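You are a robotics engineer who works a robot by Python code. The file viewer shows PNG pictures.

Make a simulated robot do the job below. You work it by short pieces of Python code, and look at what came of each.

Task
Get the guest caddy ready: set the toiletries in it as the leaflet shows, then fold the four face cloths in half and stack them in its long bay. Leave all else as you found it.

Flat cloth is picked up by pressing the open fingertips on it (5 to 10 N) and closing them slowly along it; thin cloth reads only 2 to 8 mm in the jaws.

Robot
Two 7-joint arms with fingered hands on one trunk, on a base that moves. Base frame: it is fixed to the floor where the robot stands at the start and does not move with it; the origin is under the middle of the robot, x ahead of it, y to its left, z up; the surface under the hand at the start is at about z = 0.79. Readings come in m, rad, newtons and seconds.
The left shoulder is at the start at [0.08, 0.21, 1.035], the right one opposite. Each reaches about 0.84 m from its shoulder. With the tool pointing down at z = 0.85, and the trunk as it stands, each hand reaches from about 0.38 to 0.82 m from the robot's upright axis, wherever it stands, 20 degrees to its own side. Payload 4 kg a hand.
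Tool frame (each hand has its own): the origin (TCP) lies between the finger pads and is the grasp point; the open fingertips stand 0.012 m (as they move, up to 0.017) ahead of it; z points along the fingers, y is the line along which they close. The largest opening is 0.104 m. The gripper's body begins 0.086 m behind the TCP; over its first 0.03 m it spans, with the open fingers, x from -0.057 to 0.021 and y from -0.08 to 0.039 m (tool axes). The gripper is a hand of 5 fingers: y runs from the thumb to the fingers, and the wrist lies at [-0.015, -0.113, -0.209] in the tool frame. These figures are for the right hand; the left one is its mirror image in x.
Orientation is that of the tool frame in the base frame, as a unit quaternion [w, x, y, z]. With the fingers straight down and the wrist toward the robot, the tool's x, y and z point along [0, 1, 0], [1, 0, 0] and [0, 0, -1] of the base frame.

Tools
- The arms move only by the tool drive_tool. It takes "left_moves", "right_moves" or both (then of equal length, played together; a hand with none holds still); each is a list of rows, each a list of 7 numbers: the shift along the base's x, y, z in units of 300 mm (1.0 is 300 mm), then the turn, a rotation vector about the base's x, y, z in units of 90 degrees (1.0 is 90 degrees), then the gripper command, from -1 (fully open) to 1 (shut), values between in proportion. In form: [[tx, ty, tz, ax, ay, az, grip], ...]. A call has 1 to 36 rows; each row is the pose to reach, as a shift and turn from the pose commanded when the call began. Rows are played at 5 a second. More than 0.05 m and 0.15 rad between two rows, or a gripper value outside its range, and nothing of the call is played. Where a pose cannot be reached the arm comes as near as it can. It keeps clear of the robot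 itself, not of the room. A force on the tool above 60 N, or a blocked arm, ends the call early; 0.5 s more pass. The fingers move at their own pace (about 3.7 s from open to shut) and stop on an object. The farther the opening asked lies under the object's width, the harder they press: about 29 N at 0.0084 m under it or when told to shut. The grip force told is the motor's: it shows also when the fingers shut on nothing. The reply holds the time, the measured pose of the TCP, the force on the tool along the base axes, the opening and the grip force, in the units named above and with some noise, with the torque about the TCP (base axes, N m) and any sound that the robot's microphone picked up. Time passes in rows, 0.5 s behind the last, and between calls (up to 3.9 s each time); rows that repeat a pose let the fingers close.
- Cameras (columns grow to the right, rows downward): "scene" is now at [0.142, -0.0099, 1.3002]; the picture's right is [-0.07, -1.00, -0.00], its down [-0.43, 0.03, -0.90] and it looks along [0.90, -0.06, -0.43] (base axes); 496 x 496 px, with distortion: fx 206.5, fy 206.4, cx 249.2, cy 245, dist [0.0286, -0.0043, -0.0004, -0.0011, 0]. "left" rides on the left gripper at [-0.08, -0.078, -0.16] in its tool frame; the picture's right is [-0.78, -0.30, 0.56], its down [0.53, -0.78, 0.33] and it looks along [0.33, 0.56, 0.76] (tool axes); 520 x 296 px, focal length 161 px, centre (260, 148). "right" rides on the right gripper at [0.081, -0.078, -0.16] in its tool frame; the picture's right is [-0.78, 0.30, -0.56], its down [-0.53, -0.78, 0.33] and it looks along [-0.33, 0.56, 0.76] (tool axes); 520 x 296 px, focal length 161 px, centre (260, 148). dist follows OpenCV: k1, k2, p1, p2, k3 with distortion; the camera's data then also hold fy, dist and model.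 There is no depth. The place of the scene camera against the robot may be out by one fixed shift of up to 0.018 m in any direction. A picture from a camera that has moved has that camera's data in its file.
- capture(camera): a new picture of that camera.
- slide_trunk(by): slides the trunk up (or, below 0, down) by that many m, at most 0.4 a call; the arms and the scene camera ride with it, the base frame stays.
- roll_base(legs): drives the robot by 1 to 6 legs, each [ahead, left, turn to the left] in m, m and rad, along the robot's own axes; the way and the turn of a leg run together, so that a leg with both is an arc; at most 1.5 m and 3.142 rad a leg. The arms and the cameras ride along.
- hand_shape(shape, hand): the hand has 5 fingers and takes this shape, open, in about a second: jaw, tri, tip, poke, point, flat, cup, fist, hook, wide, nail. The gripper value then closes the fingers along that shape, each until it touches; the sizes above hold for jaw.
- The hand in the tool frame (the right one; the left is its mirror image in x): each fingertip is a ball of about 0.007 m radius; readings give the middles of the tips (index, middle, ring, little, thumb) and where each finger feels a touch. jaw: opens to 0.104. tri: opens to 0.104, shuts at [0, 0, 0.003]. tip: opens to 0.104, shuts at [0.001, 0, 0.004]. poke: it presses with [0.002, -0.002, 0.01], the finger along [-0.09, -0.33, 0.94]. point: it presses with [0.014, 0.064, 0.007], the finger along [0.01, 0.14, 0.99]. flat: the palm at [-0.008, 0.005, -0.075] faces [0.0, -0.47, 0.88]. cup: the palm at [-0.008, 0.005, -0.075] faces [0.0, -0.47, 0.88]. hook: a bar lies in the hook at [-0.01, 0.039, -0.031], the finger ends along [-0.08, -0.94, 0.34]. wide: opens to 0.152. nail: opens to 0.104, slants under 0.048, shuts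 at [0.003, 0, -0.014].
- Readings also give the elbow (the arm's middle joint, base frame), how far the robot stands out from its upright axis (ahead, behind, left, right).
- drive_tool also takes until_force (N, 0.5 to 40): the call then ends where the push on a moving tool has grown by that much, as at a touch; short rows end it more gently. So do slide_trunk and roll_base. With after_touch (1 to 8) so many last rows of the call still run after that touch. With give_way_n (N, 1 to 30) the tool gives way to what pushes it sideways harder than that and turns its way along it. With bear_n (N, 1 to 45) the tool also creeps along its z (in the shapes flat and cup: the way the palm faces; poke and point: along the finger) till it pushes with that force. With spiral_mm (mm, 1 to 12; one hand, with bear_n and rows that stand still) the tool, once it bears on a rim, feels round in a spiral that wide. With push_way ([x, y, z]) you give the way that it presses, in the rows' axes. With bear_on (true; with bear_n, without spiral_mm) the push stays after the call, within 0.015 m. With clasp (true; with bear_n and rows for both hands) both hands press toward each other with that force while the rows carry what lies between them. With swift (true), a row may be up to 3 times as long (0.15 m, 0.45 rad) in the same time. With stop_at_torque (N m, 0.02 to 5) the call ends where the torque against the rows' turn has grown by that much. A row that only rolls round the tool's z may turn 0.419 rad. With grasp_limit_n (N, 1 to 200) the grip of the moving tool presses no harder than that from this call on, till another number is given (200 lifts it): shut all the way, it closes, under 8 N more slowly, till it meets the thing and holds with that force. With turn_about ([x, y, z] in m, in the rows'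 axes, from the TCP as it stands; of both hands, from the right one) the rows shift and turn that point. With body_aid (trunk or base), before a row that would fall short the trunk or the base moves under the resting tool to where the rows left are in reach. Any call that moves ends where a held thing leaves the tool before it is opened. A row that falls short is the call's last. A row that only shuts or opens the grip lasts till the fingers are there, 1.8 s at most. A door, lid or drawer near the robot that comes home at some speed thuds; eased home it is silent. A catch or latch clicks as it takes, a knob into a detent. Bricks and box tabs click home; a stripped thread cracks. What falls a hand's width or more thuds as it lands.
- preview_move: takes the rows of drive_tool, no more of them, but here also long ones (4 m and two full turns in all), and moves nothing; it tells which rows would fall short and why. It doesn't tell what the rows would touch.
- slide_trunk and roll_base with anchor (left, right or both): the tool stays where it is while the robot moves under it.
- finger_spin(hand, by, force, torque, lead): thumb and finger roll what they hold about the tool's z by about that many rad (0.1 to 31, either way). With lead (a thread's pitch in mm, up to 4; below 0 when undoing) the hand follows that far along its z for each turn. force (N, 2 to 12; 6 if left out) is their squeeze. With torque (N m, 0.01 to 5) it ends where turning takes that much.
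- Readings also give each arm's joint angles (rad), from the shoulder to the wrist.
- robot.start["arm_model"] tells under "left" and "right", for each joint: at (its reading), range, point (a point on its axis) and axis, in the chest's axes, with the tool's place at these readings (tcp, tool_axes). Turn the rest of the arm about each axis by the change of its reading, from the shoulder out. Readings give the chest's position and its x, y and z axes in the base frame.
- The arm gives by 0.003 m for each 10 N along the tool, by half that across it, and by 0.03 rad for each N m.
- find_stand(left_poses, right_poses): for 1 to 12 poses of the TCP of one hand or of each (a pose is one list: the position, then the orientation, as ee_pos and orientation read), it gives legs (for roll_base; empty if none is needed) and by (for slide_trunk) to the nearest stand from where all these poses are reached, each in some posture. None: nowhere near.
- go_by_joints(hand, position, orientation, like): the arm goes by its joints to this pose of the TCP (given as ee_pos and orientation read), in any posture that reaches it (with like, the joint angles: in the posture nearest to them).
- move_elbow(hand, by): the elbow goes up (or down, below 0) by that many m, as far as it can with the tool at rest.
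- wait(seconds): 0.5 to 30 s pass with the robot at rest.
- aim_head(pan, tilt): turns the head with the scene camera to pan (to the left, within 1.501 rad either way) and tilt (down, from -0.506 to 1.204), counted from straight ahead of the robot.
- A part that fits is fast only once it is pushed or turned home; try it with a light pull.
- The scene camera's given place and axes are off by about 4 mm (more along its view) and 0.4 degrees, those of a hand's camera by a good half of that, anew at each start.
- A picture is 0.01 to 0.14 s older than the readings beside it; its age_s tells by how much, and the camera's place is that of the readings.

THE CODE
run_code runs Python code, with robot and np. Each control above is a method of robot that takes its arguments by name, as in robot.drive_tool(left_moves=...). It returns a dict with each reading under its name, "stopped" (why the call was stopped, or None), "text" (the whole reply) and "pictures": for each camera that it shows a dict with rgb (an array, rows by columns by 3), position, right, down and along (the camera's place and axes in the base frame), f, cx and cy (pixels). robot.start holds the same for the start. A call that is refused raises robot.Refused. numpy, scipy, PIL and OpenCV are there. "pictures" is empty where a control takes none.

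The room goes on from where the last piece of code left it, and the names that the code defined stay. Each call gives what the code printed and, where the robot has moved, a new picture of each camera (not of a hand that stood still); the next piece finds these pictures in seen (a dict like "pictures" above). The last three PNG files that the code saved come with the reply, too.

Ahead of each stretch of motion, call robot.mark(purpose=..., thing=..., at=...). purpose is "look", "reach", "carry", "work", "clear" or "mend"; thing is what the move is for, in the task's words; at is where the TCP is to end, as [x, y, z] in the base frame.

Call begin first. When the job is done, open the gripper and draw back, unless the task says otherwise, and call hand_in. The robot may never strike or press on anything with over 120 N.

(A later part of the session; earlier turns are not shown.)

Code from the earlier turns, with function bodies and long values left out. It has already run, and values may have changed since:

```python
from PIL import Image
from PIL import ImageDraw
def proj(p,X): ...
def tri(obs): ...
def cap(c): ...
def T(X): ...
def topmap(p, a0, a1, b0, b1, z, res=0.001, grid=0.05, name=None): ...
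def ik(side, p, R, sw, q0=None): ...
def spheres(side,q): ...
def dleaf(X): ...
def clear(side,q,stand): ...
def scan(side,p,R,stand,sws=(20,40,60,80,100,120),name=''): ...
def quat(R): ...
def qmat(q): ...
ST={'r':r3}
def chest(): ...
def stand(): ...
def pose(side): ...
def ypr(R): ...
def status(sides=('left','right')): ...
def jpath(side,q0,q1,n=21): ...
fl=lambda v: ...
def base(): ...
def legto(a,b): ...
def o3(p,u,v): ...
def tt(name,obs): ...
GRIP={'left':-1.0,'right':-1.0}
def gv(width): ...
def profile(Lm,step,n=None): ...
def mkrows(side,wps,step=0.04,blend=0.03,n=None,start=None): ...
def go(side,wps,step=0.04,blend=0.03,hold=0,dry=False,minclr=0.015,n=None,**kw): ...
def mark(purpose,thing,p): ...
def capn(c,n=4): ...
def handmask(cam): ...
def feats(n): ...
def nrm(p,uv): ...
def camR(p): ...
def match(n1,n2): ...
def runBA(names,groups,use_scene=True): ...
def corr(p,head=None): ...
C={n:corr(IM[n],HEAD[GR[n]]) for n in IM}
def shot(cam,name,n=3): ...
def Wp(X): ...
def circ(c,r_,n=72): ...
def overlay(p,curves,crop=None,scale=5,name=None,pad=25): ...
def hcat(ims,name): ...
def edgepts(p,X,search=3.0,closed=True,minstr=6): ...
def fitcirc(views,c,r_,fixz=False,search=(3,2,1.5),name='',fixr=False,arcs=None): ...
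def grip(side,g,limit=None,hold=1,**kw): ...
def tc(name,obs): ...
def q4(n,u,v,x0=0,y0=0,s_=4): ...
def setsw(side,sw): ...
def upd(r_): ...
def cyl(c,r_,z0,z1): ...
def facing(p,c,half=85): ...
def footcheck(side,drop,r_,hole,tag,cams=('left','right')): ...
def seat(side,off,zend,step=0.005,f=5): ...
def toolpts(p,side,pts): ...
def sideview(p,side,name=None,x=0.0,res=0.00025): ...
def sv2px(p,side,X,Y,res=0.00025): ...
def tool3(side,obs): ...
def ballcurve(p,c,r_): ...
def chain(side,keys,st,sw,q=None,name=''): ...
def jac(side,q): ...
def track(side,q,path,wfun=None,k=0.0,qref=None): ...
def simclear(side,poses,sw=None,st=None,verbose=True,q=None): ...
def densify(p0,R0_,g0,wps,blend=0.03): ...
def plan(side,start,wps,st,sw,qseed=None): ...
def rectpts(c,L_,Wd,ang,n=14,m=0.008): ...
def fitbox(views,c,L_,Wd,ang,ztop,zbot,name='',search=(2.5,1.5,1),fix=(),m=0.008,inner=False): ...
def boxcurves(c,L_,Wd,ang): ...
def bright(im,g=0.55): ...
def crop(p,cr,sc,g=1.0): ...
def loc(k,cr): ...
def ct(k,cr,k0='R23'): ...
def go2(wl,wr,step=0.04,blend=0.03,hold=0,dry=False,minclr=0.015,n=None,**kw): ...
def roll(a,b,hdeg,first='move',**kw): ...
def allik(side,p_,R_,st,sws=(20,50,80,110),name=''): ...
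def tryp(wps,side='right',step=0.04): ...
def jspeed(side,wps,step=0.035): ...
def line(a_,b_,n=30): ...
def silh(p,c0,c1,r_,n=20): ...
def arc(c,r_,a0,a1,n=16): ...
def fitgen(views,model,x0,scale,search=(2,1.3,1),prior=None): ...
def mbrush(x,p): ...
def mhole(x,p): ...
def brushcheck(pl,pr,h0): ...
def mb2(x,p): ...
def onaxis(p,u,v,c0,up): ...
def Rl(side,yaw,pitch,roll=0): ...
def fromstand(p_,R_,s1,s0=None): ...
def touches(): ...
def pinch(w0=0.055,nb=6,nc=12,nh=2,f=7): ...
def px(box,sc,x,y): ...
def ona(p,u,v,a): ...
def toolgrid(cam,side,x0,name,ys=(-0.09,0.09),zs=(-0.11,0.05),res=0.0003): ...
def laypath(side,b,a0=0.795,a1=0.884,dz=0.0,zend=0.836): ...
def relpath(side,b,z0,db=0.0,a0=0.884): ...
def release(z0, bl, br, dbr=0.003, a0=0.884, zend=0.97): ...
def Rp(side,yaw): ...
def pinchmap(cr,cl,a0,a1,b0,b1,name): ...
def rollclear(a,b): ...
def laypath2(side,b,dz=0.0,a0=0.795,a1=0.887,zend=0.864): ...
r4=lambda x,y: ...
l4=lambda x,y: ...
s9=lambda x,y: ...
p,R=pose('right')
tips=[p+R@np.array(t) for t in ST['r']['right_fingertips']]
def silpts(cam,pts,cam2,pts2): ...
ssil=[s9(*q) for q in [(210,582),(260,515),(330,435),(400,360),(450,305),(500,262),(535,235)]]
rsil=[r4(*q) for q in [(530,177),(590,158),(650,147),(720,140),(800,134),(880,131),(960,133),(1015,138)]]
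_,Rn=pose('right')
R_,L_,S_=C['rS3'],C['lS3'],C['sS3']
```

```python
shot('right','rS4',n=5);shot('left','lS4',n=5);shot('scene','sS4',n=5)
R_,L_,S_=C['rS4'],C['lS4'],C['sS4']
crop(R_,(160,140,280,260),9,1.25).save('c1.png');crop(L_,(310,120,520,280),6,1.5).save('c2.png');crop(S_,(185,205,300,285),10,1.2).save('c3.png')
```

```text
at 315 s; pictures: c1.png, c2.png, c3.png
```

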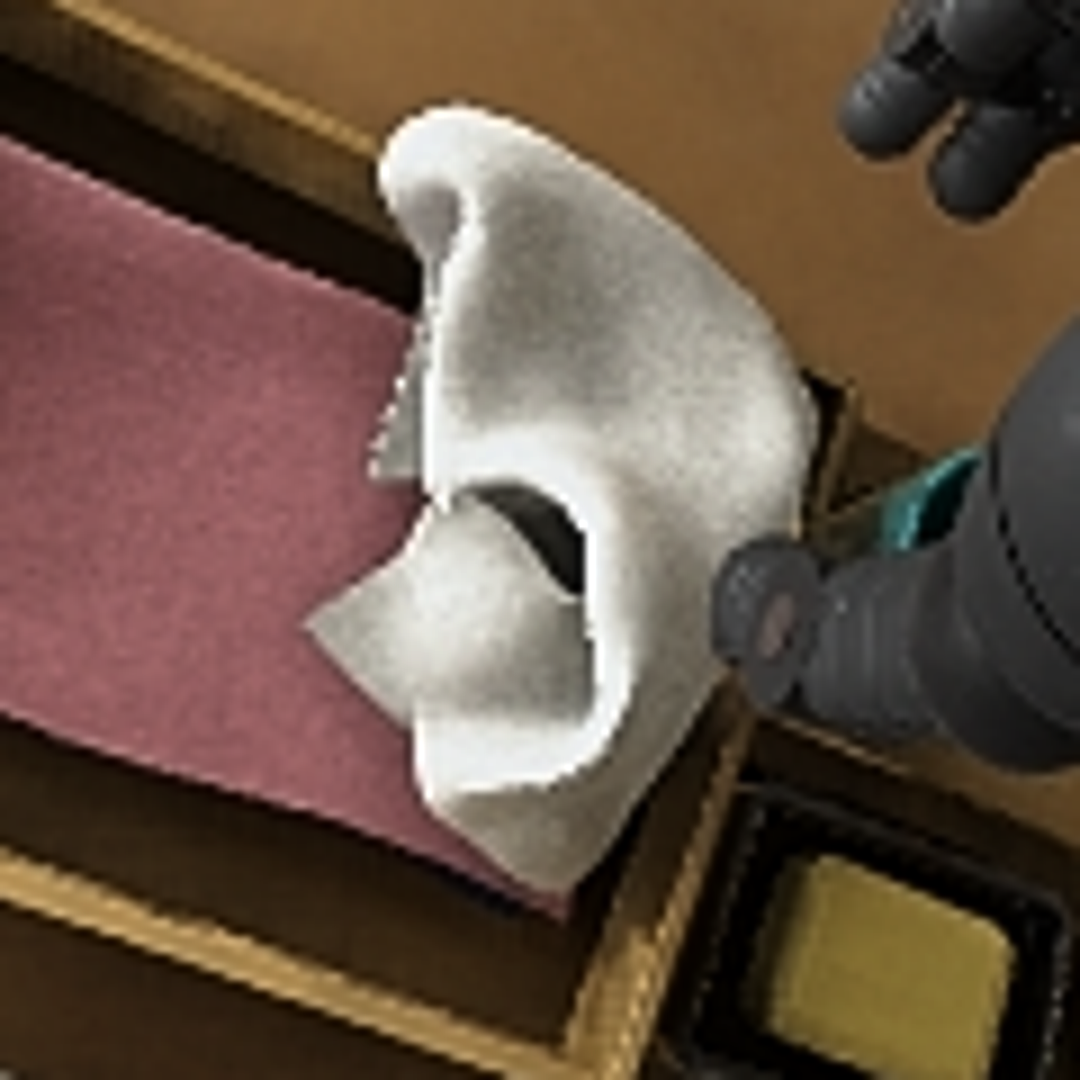

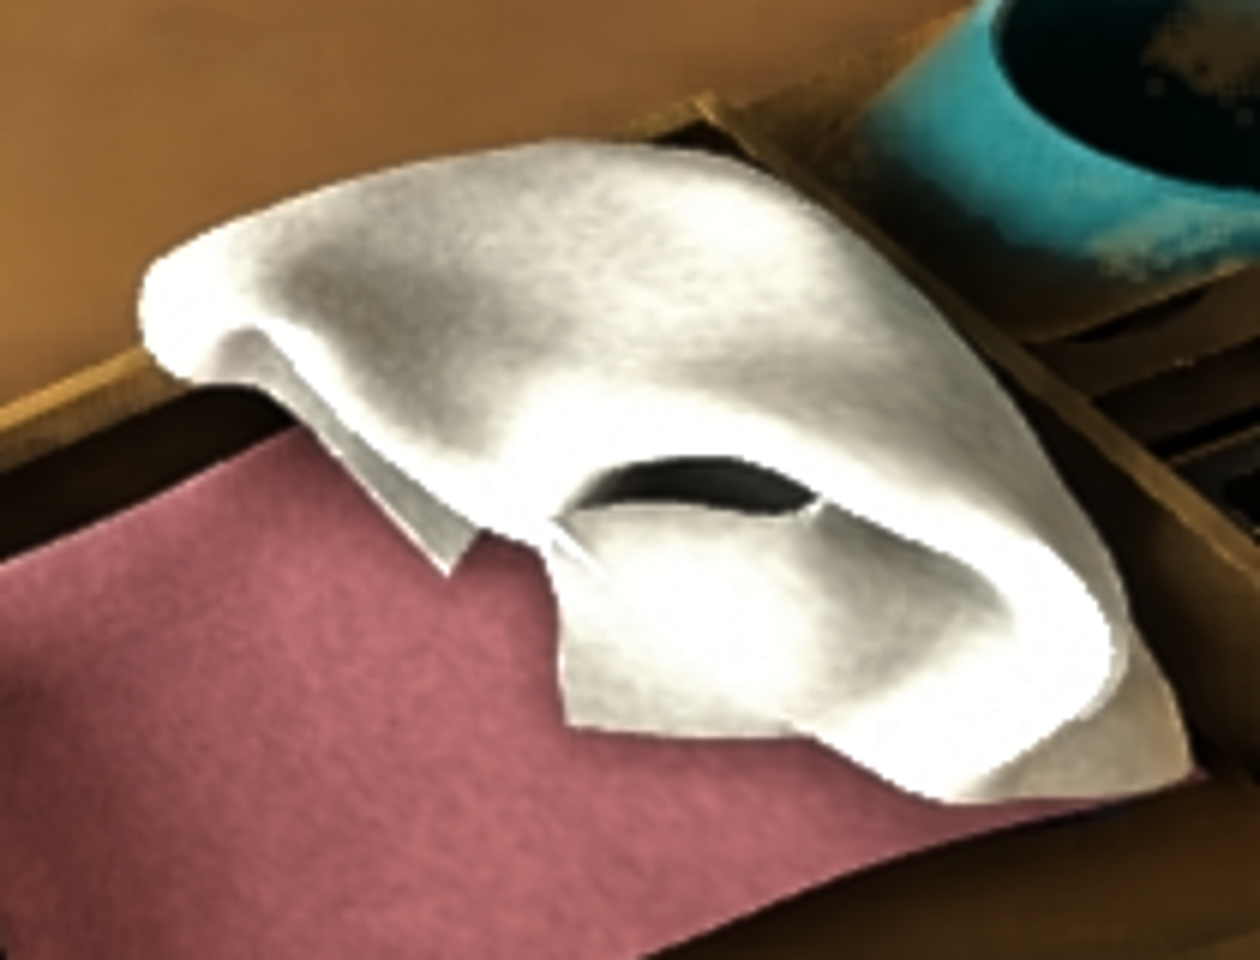

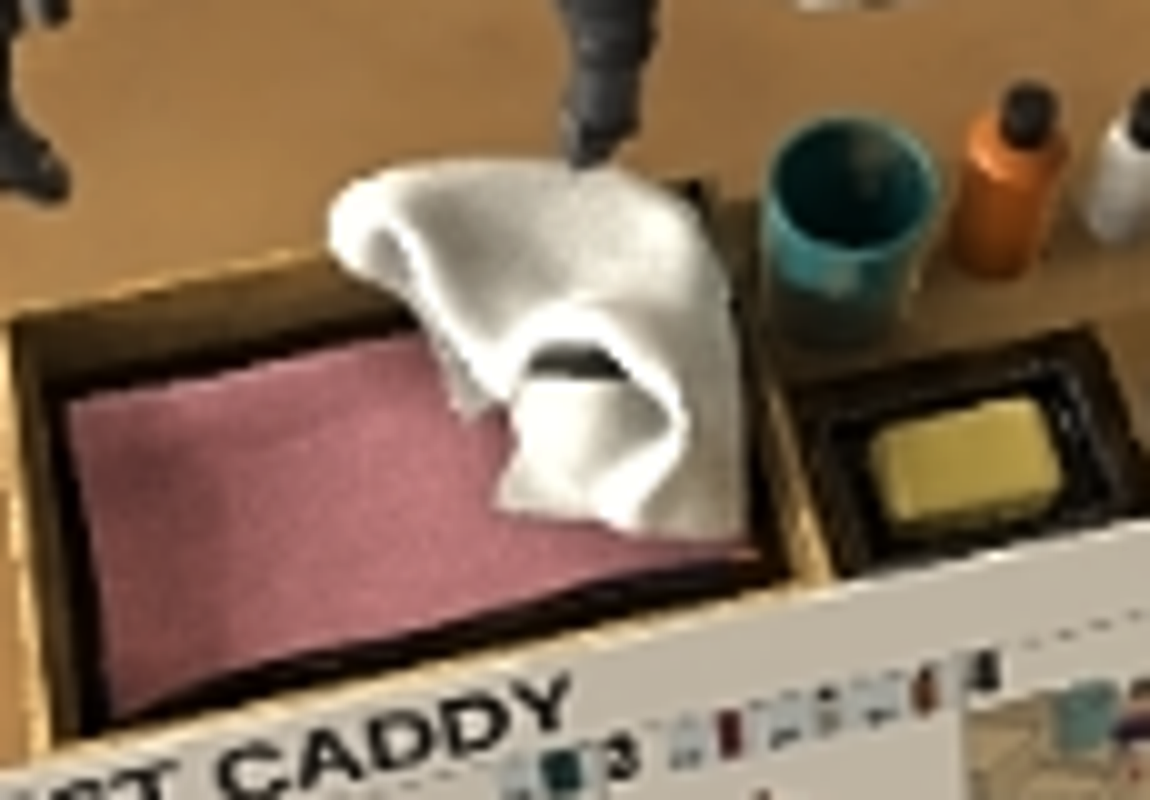

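```python
r9=lambda x,y:px((160,140),9,x,y);l6=lambda x,y:px((310,120),6,x,y);s10=lambda x,y:px((185,205),10,x,y)
tc('E1 tip',[(R_,*r9(385,160)),(L_,*l6(140,300)),(S_,*s10(331,212))])
tc('A',[(R_,*r9(375,475)),(L_,*l6(450,577)),(S_,*s10(468,418))])
tc('B',[(R_,*r9(305,625)),(L_,*l6(565,722)),(S_,*s10(497,508))])
tc('E2',[(R_,*r9(555,890)),(L_,*l6(1195,772)),(S_,*s10(745,535))])
tc('flap',[(R_,*r9(430,802)),(L_,*l6(950,800)),(S_,*s10(635,533))])
tc('loop inner top',[(R_,*r9(452,188)),(L_,*l6(255,326)),(S_,*s10(385,228))])
tc('arch',[(R_,*r9(520,482)),(L_,*l6(715,457)),(S_,*s10(578,343))])
tc('topleft corner',[(R_,*r9(437,500)),(L_,*l6(545,535)),(S_,*s10(507,402))])
print('fold silhouette (right/left cams)')
rs=[r9(*q) for q in [(400,130),(450,103),(520,122),(600,165),(680,230),(750,300),(800,370),(818,430)]]
ls=[l6(*q) for q in [(140,300),(150,262),(230,225),(330,185),(450,158),(560,140),(660,145),(760,172),(850,232),(950,325),(1040,440)]]
silpts(R_,rs,L_,ls)
print('earlier hanging crest end');tc('crest',[(C['rS2'],*px((100,100),5,512,255)),(C['lS2'],*px((300,0),4,113,678)),(C['sS2'],*px((180,170),9,325,495))])
import cv2
def sweep(a0,a1,b0,b1,zs,res=0.001,cams=None):
    ims=[[np.array(topmap(c,a0,a1,b0,b1,z,res=res,grid=0)).astype(np.float32).mean(2) for c in cams] for z in zs]
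    return ims
for i,z in enumerate((0.86,0.875,0.89)):
    hcat([bright(topmap(c,0.88,1.0,-0.43,-0.27,z,res=0.0004,grid=0.02),1.5) for c in (R_,L_,S_)],'c%d.png'%(i+1))
```

```text
E1 tip         [ 0.9487 -0.3059  0.8687] [10.3  7.7  2.6]
A              [ 0.8718 -0.3415  0.8282] [1.4 1.5 0.1]
B              [ 0.8348 -0.3449  0.8194] [1.  0.7 0.7]
E2             [ 0.7986 -0.433   0.8282] [2.1 0.5 2. ]
flap           [ 0.806  -0.3926  0.8358] [1.1 0.3 1. ]
loop inner top [ 0.9348 -0.3252  0.8783] [1.1 1.3 0.8]
arch           [ 0.8726 -0.3822  0.8768] [9.  4.8 5.7]
topleft corner [ 0.871  -0.3595  0.8394] [0.2 2.4 2.4]
fold silhouette (right/left cams)
[ 0.8629 -0.3204  1.0666] 4.2
[ 0.963  -0.312   0.8644] 0.0
[ 0.8764 -0.3319  1.0529] 0.1
[ 0.888  -0.3464  1.0284] 0.1
[ 0.9035 -0.3686  0.9864] 0.0
[ 0.9662 -0.4197  0.8285] 0.0
[ 1.0136 -0.4825  0.6785] 0.0
[ 0.9266 -0.4464  0.8582] 0.1
earlier hanging crest end
crest          [ 0.9564 -0.2987  0.8716] [4.8 3.9 1. ]
at 315 s; pictures: c1.png, c2.png, c3.png
```

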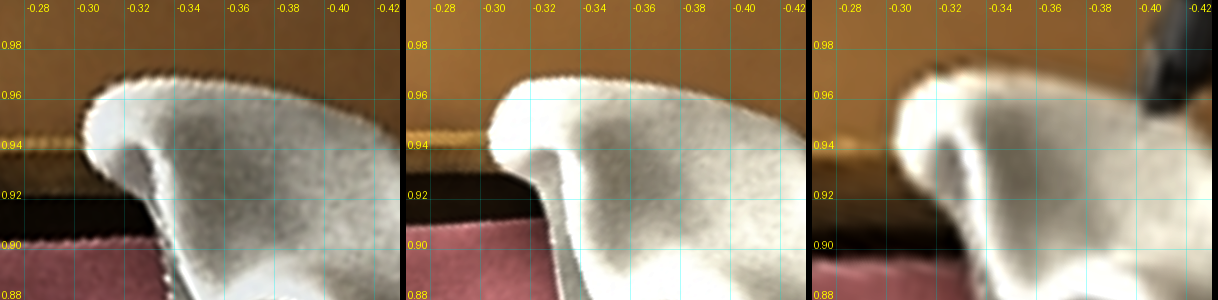

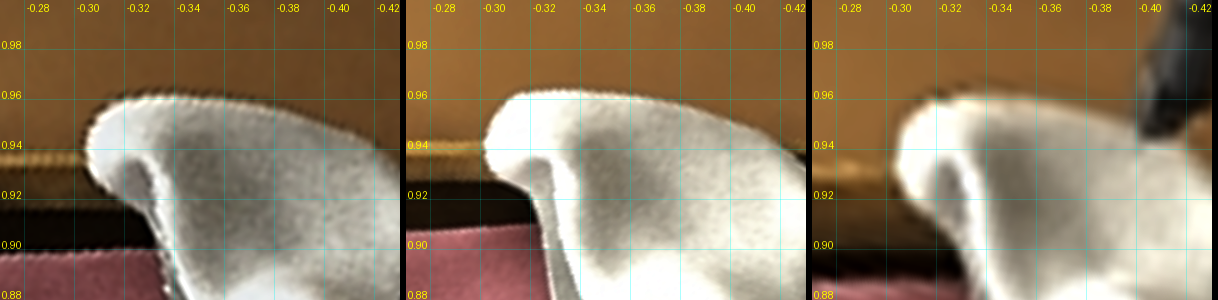

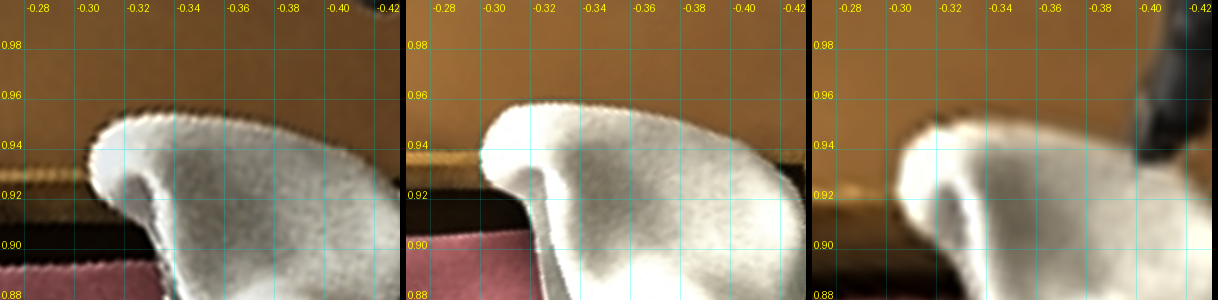

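```python
st=stand();sws=(70,90,110,130)
for yw,pt,rl_ in ((0,-30,10),(0,-40,10),(0,-40,20),(0,-45,25),(0,-40,0),(-8,-40,10),(8,-40,10)):
    scan('left',(0.951,-0.338,0.868),Rl('left',yw,pt,rl_),st,sws,'%d %d %d'%(yw,pt,rl_))
for p_,R2 in (((0.90,-0.47,1.03),Rl('right',0,-10,45)),((0.90,-0.30,0.955),Rl('right',0,-10,50)),((0.90,-0.30,0.955),Rl('right',0,-10,40))):
    scan('right',p_,R2,st,sws,'R')
scan('left',(0.90,-0.21,1.13),Rl('left',0,-15,10),st,sws,'hang')
```

```text
0 -30 10     l 70:+69e 90:+107e 110:+144e 130:+176e q4=0.61
0 -40 10     l 70:+84e 90:+97e 110:+112e 130:+128e q4=0.13
0 -40 20     l 70:+71e 90:+96e 110:+122e 130:+145e q4=0.34
0 -45 25     l 70:+75e 90:+88e 110:+103e 130:+118e q4=0.12
0 -40 0      l 70:-- 90:-- 110:-- 130:-- 
-8 -40 10    l 70:+85e 90:+98e 110:+114e 130:+131e q4=0.14
8 -40 10     l 70:+84e 90:+94e 110:+106e 130:+120e q4=0.06
R            r 70:+130f 90:+137t 110:+137t 130:-- q4=1.60
R            r 70:+38f 90:+60w 110:+72w 130:-- q4=1.43
R            r 70:+57f 90:+75w 110:+75w 130:+86w q4=1.47
hang         l 70:+175t 90:+175t 110:+175t 130:+175t q4=1.71
at 315 s; pictures: none, as the robot has not moved
```

```python
RG=Rl('left',0,-33,8);G1=np.array([0.951,-0.346,0.867]);pre=G1-0.04*RG[:,2]
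RRs=Rl('right',0,-10,42)
mark('mend','white face cloth',tuple(G1))
rr=go2([((0.965,-0.29,0.955),Rl('left',0,-22,9),None),(pre,RG,gv(0.045))],[((0.88,-0.47,1.06),Rl('right',0,-6,30),None),((0.89,-0.505,1.025),RRs,gv(0.05))],step=0.025)
shot('right','rG',n=4);shot('left','lG',n=4);shot('scene','sG',n=4)
def boxaround(cam,p,h): 
    u,v=proj(cam,Wp(np.array([p])))[0];return (int(u-h),int(v-h),int(u+h),int(v+h))
BX={k:boxaround(C[k],G1,h) for k,h in (('rG',45),('lG',60),('sG',25))};print(BX)
crop(C['rG'],BX['rG'],10,1.4).save('c1.png');crop(C['lG'],BX['lG'],8,1.8).save('c2.png');crop(C['sG'],BX['sG'],16,1.4).save('c3.png')
```

```text
sim left sw end 101 min clr 0.131 wrist (row 0/10), end clr 0.135, err 0.000 q end [-0.11  1.23 -1.83  0.41  1.73 -1.04  0.62]
  sim right sw end 104 min clr 0.102 thumb (row 0/10), end clr 0.128, err 0.000 q end [ 1.11  1.44 -2.05  1.6   2.03 -0.38  0.35]
t 317.8 stand [ 0.4   -0.322  1.344 -1.596] stopped None
  left [ 0.9732 -0.3407  0.9004] ypr [ -0.2 -32.7  -7.6] w 0.0452 ff 0.0 F [ 0.5  1.7 -1.8] sw 100 clr 0.135 elbow q [-0.08  1.25 -1.82  0.46  1.7  -1.04  0.65]
  right [ 0.89   -0.5053  1.025 ] ypr [-0.2 -9.8 42. ] w 0.0497 ff 0.1 F [-1.2 -1.8 -2.2] sw 101 clr 0.126 thumb q [ 1.14  1.42 -2.    1.63  1.91 -0.41  0.44]
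{'rG': (167, 113, 257, 203), 'lG': (218, 124, 338, 244), 'sG': (202, 198, 252, 248)}
at 318 s; pictures: scene, right, left, c1.png, c2.png, c3.png
```

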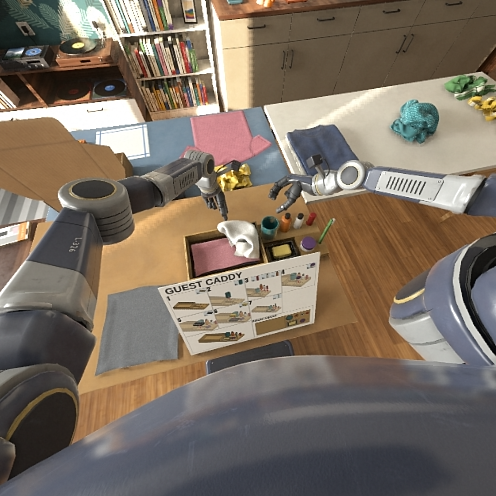

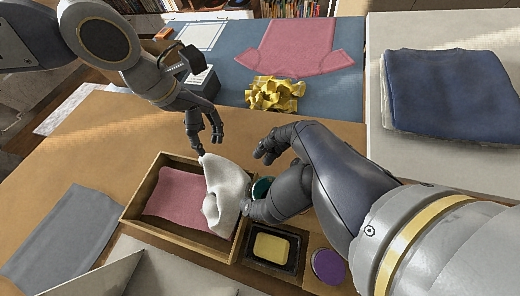

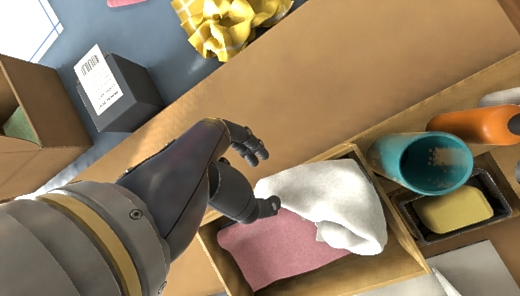

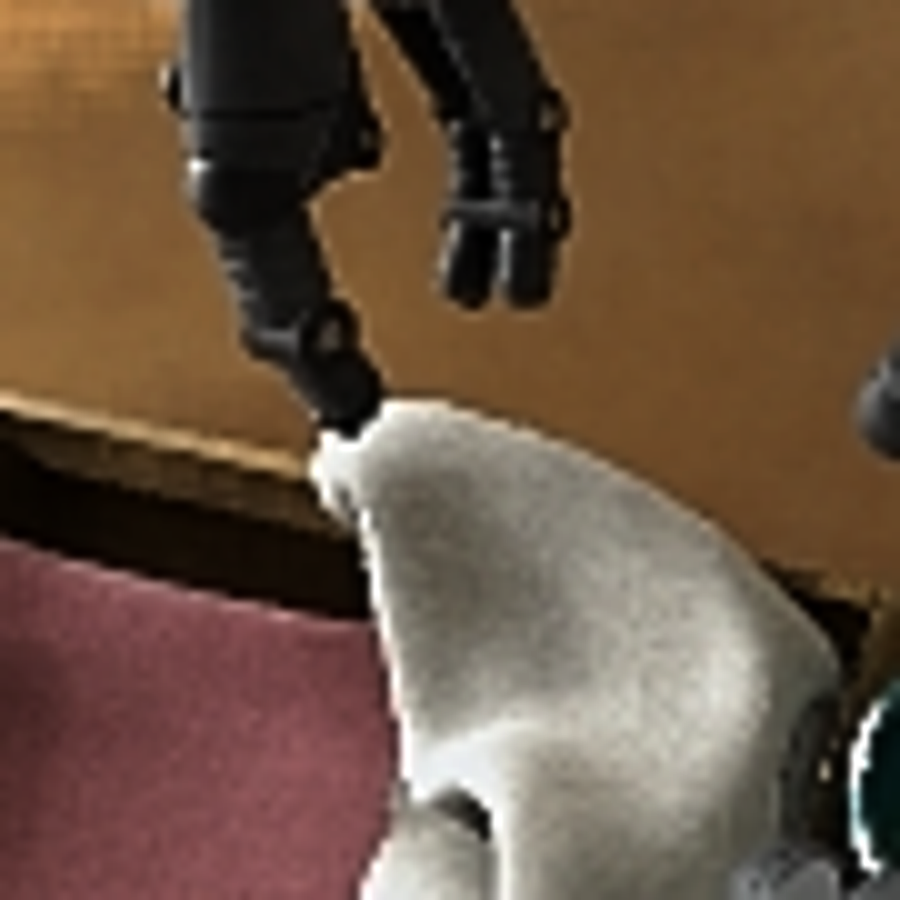

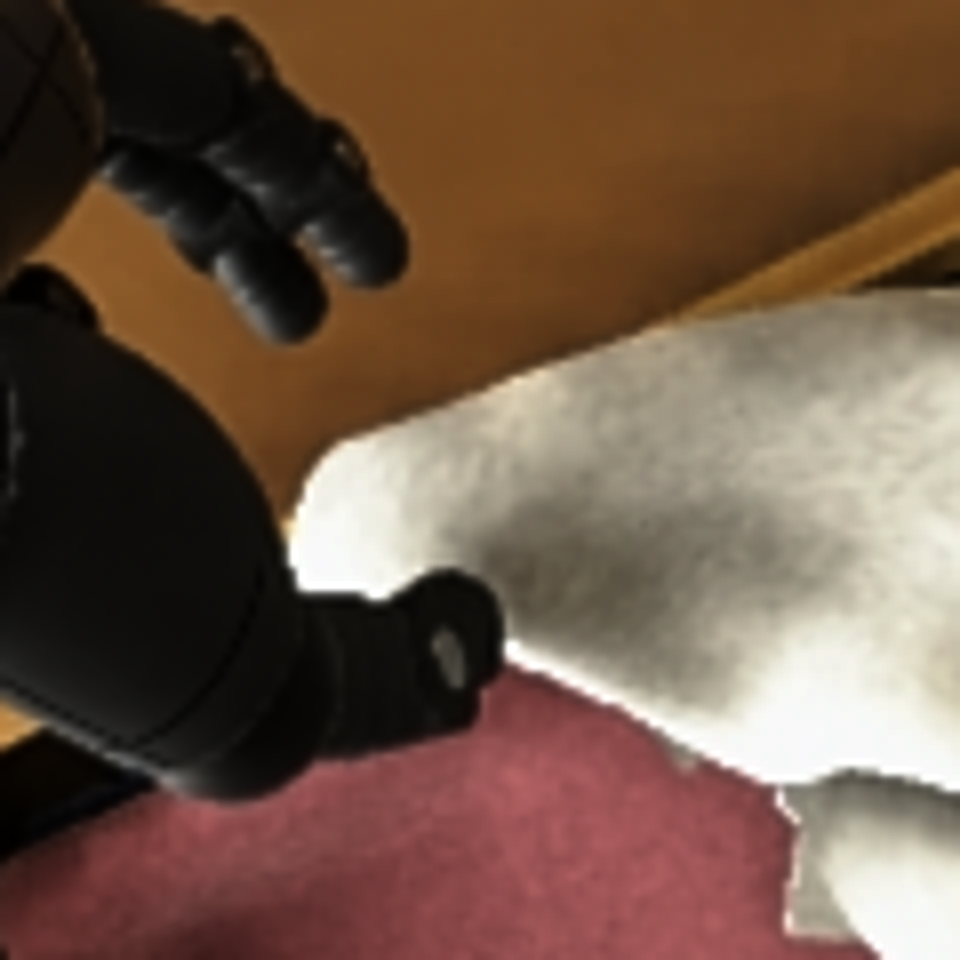

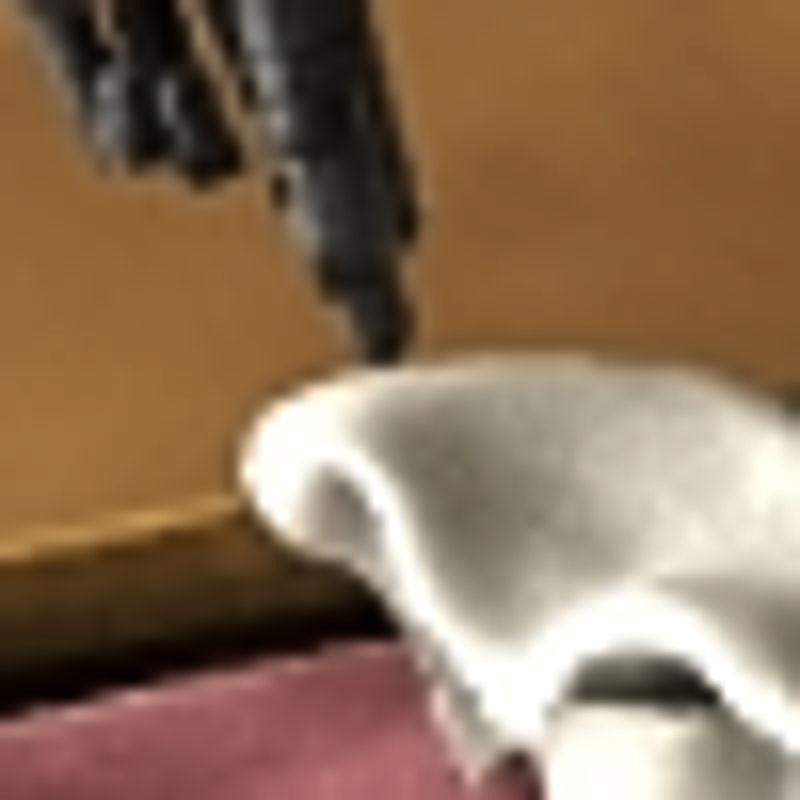

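```python
def section(cam,b,ar=(0.89,1.0),zr=(0.81,0.92),res=0.0003):
    A,Z=np.meshgrid(np.arange(ar[0],ar[1],res),np.arange(zr[1],zr[0],-res))
    P=np.stack([A,np.full(A.shape,b),Z],-1).reshape(-1,3)
    uv=proj(cam,Wp(P)).reshape(*A.shape,2).astype(np.float32)
    return cv2.remap(cam['rgb'],uv[...,0],uv[...,1],cv2.INTER_LINEAR)
def whitemask(im):
    f=im.astype(float);return ((f[...,2]>0.72*f[...,0])&(f[...,1]>0.85*f[...,0])&(f[...,0]>0.8*f[...,2])&(f.mean(2)>70))|(f.mean(2)<60)
ims=[]
for b in (-0.335,-0.346,-0.36):
    ms=[whitemask(section(C[k],b)) for k in ('rS4','lS4','sS4','rG','lG','sG')]
    s=np.sum(ms,0);im=Image.fromarray(np.stack([(s**2*7).astype(np.uint8)]*3,-1));d=ImageDraw.Draw(im,'RGBA')
    q=lambda a,z:((a-0.89)/0.0003,(0.92-z)/0.0003)
    for a in np.arange(0.90,1.0,0.02): d.line([q(a,0.92),q(a,0.81)],fill=(0,255,255,90));d.text(q(a,0.92),'%.2f'%a,fill=(255,255,0))
    for z in np.arange(0.82,0.92,0.02): d.line([q(0.89,z),q(1,z)],fill=(0,255,255,90));d.text(q(0.89,z),'%.2f'%z,fill=(255,255,0))
    d.rectangle([q(0.944,0.845),q(0.95,0.81)],outline=(255,128,0))
    for y in (-0.029,0.029,-0.007,0.007):
        X=G1+RG@np.array([0,y,0.004]);d.ellipse([q(X[0]-0.007,X[2]+0.007),q(X[0]+0.007,X[2]-0.007)],outline=(255,0,0))
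    ims.append(im)
hcat(ims,'c1.png')
```

```text
at 318 s; pictures: c1.png
```

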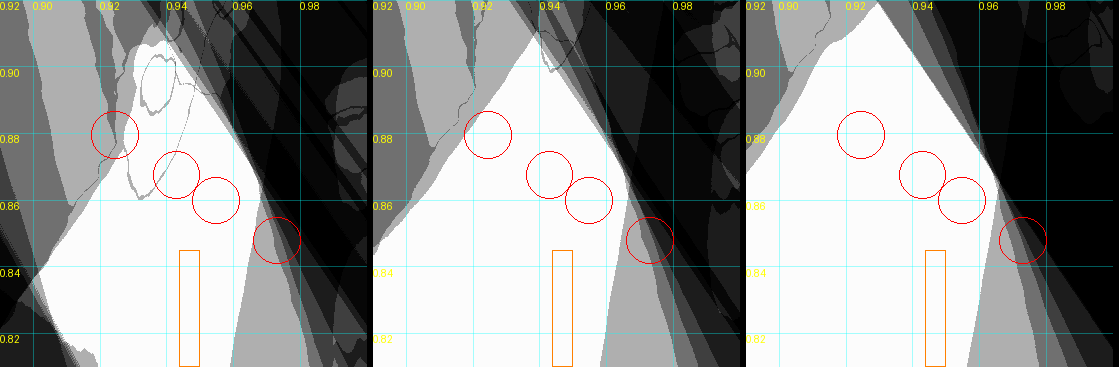

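```python
G1=np.array([0.952,-0.346,0.8665])
mark('mend','white face cloth',tuple(G1))
rr=go('left',[(G1,RG,None)],step=0.012)
g0=GRIP['left'];rows=[[0,0,0,0,0,0,float(g)] for g in list(np.linspace(g0,1,9)[1:])+[1,1]]
rr=upd(robot.drive_tool(left_moves=rows,grasp_limit_n=14));GRIP['left']=1.0;status()
print(ST['r']['left_fingertips'])
shot('right','rG2',n=4);shot('left','lG2',n=4);shot('scene','sG2',n=4)
crop(C['rG2'],BX['rG'],10,1.4).save('c1.png');crop(C['lG2'],(210,110,340,240),8,1.6).save('c2.png');crop(C['sG2'],BX['sG'],16,1.4).save('c3.png')
```

```text
sim left sw end 99 min clr 0.115 elbow (row 4/5), end clr 0.115, err 0.000 q end [-0.1   1.18 -1.84  0.46  1.68 -0.98  0.68]
t 319.2 stand [ 0.4   -0.322  1.346 -1.589] stopped None
  left [ 0.9521 -0.346   0.8671] ypr [  0.  -33.   -8.2] w 0.0452 ff 0.1 F [ 0.4  0.7 -0.9] sw 101 clr 0.121 elbow q [-0.09  1.19 -1.86  0.49  1.7  -0.97  0.69]
t 322.2 stand [ 0.4   -0.322  1.346 -1.589] stopped None
  left [ 0.952  -0.3463  0.8675] ypr [  0.1 -33.   -8.1] w 0.0122 ff 14.1 F [ 0.4  0.7 -0.7] sw 101 clr 0.121 elbow q [-0.08  1.19 -1.86  0.49  1.7  -0.97  0.69]
  right [ 0.8899 -0.5052  1.025 ] ypr [-0.2 -9.8 42. ] w 0.0497 ff 0.1 F [-0.4 -1.1 -2.5] sw 101 clr 0.127 thumb q [ 1.13  1.41 -2.    1.62  1.9  -0.41  0.44]
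[[-0.009, 0.0126, 0.0028], [0.0089, 0.0121, 0.0028], [0.025, -0.0043, -0.0659], [0.0369, -0.0053, -0.0706], [-0.0005, -0.0048, 0.0002]]
at 322 s; pictures: scene, left, c1.png, c2.png, c3.png
```

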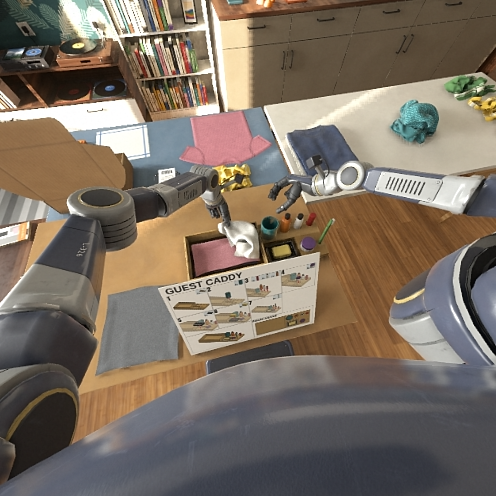

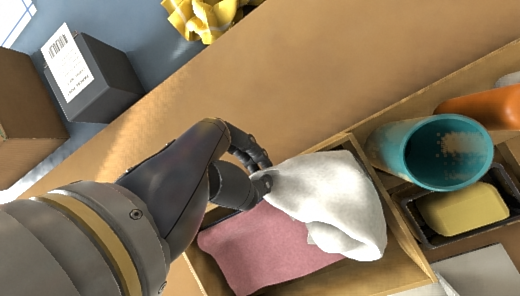

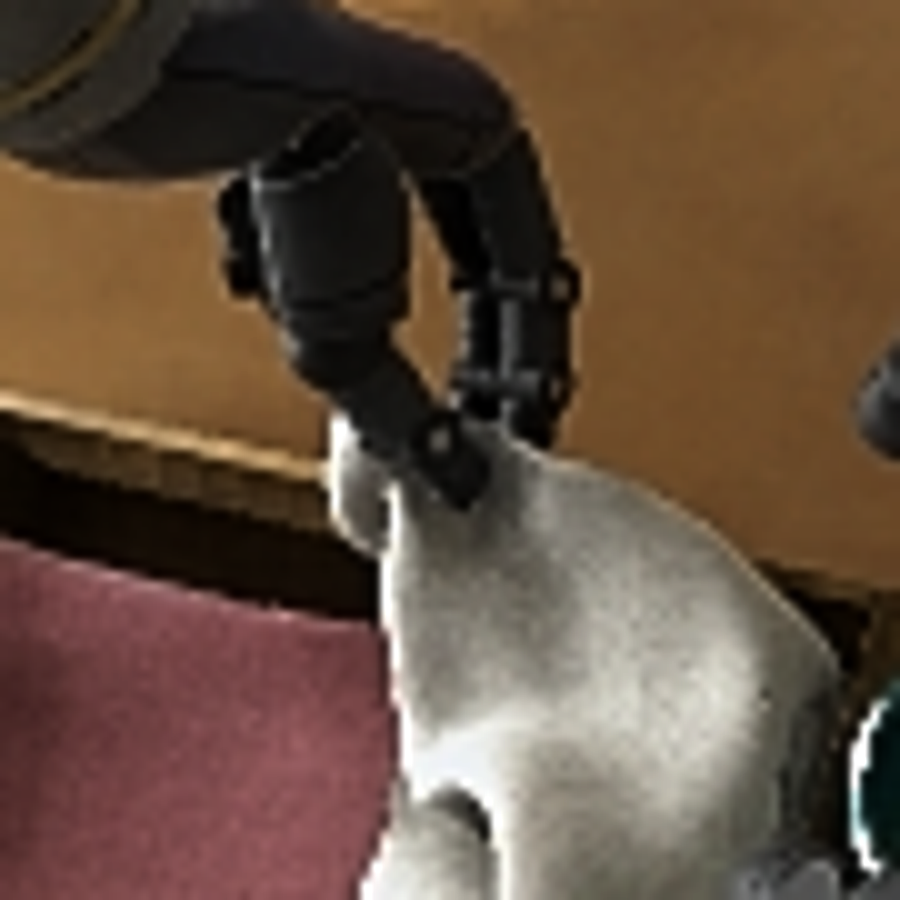

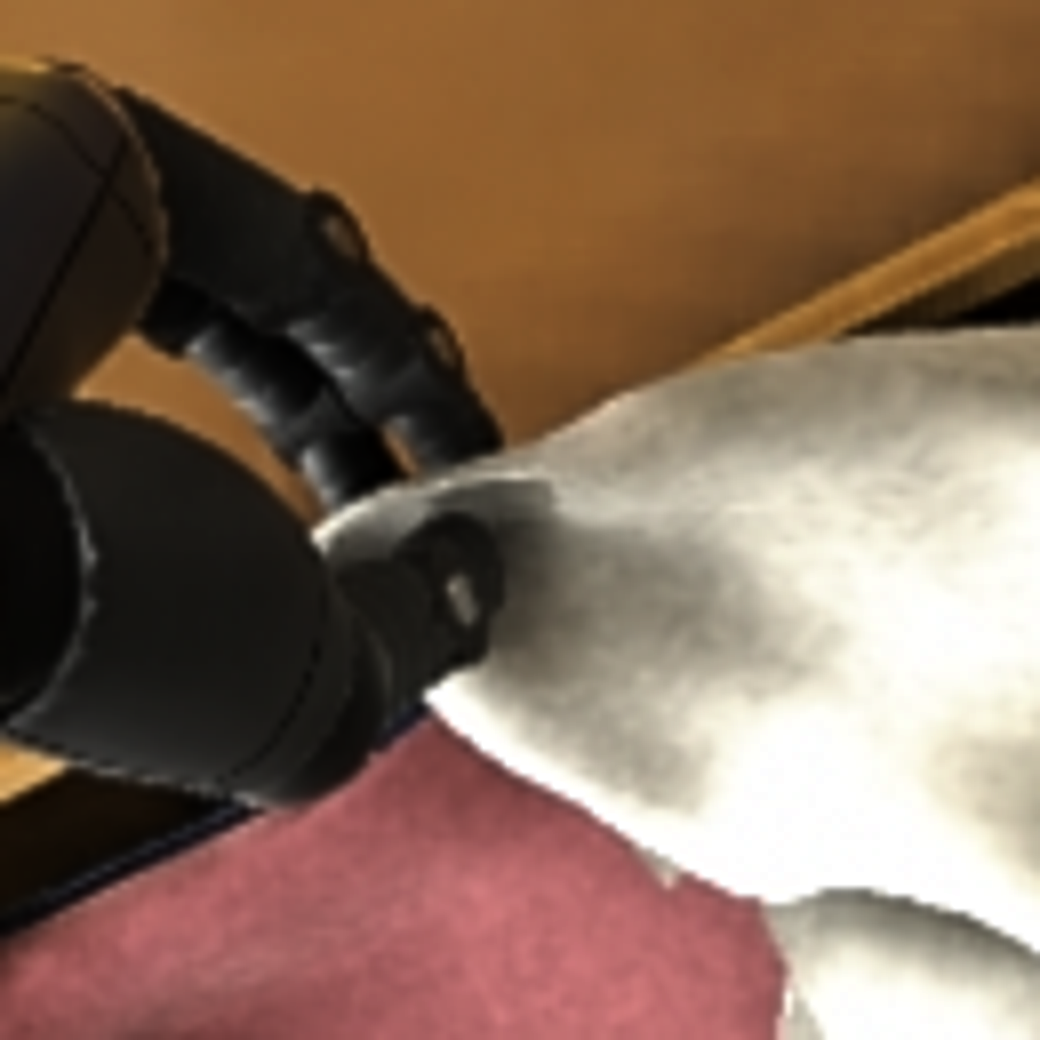

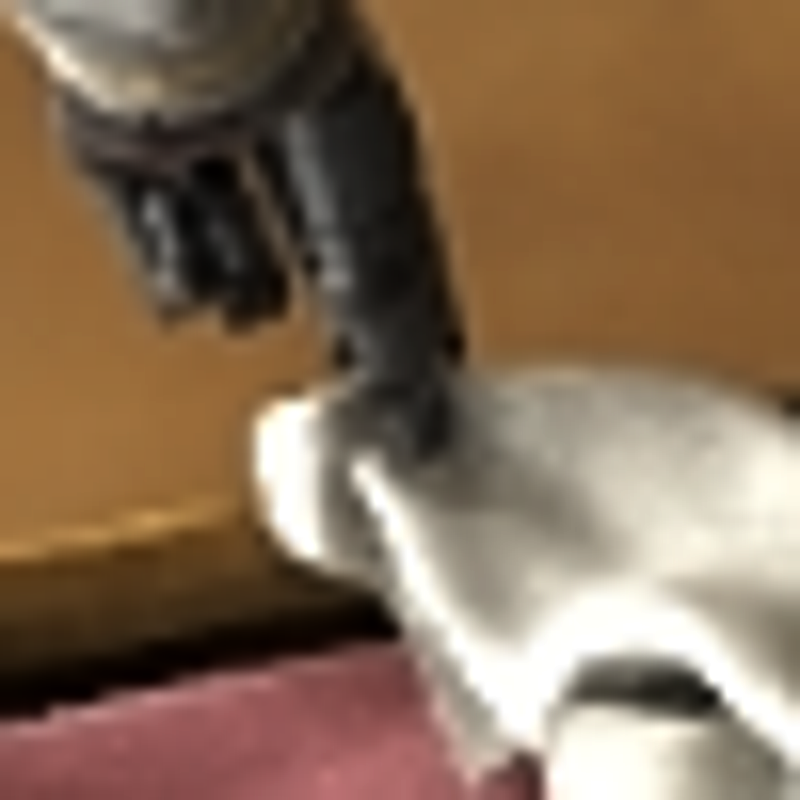

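```python
RLh=Rl('left',0,-15,10)
mark('mend','white face cloth',(0.895,-0.215,1.135))
rr=go('left',[((0.93,-0.338,0.94),Rl('left',0,-28,8),None),((0.90,-0.29,1.06),Rl('left',0,-18,10),None),((0.895,-0.215,1.135),RLh,None)],step=0.02,blend=0.05,hold=3)
upd(robot.wait(seconds=1.0))
shot('right','rG3',n=3);shot('left','lG3',n=3);shot('scene','sG3',n=3)
print(ST['r']['left_fingertips'])
crop(C['rG3'],(60,20,280,240),5,1.3).save('c1.png');crop(C['lG3'],(220,110,380,270),6,1.5).save('c2.png');crop(C['sG3'],(150,170,270,280),9,1.3).save('c3.png')
```

```text
sim left sw end 112 min clr 0.126 elbow (row 0/18), end clr 0.174, err 0.000 q end [ 0.72  1.88 -1.79  1.73  1.57 -0.99  1.16]
t 326.9 stand [ 0.4   -0.321  1.346 -1.589] stopped None
  left [ 0.8946 -0.2141  1.1343] ypr [  0.1 -15.5 -10.2] w 0.0117 ff 13.8 F [-0.   0.5 -1.3] sw 103 clr 0.174 thumb q [ 0.75  1.77 -1.68  1.74  1.48 -1.11  1.15]
[[-0.009, 0.0126, 0.0028], [0.0089, 0.0121, 0.0028], [0.025, -0.0043, -0.0659], [0.0369, -0.0053, -0.0706], [-0.0012, -0.0042, -0.0001]]
at 328 s; pictures: scene, left, c1.png, c2.png, c3.png
```

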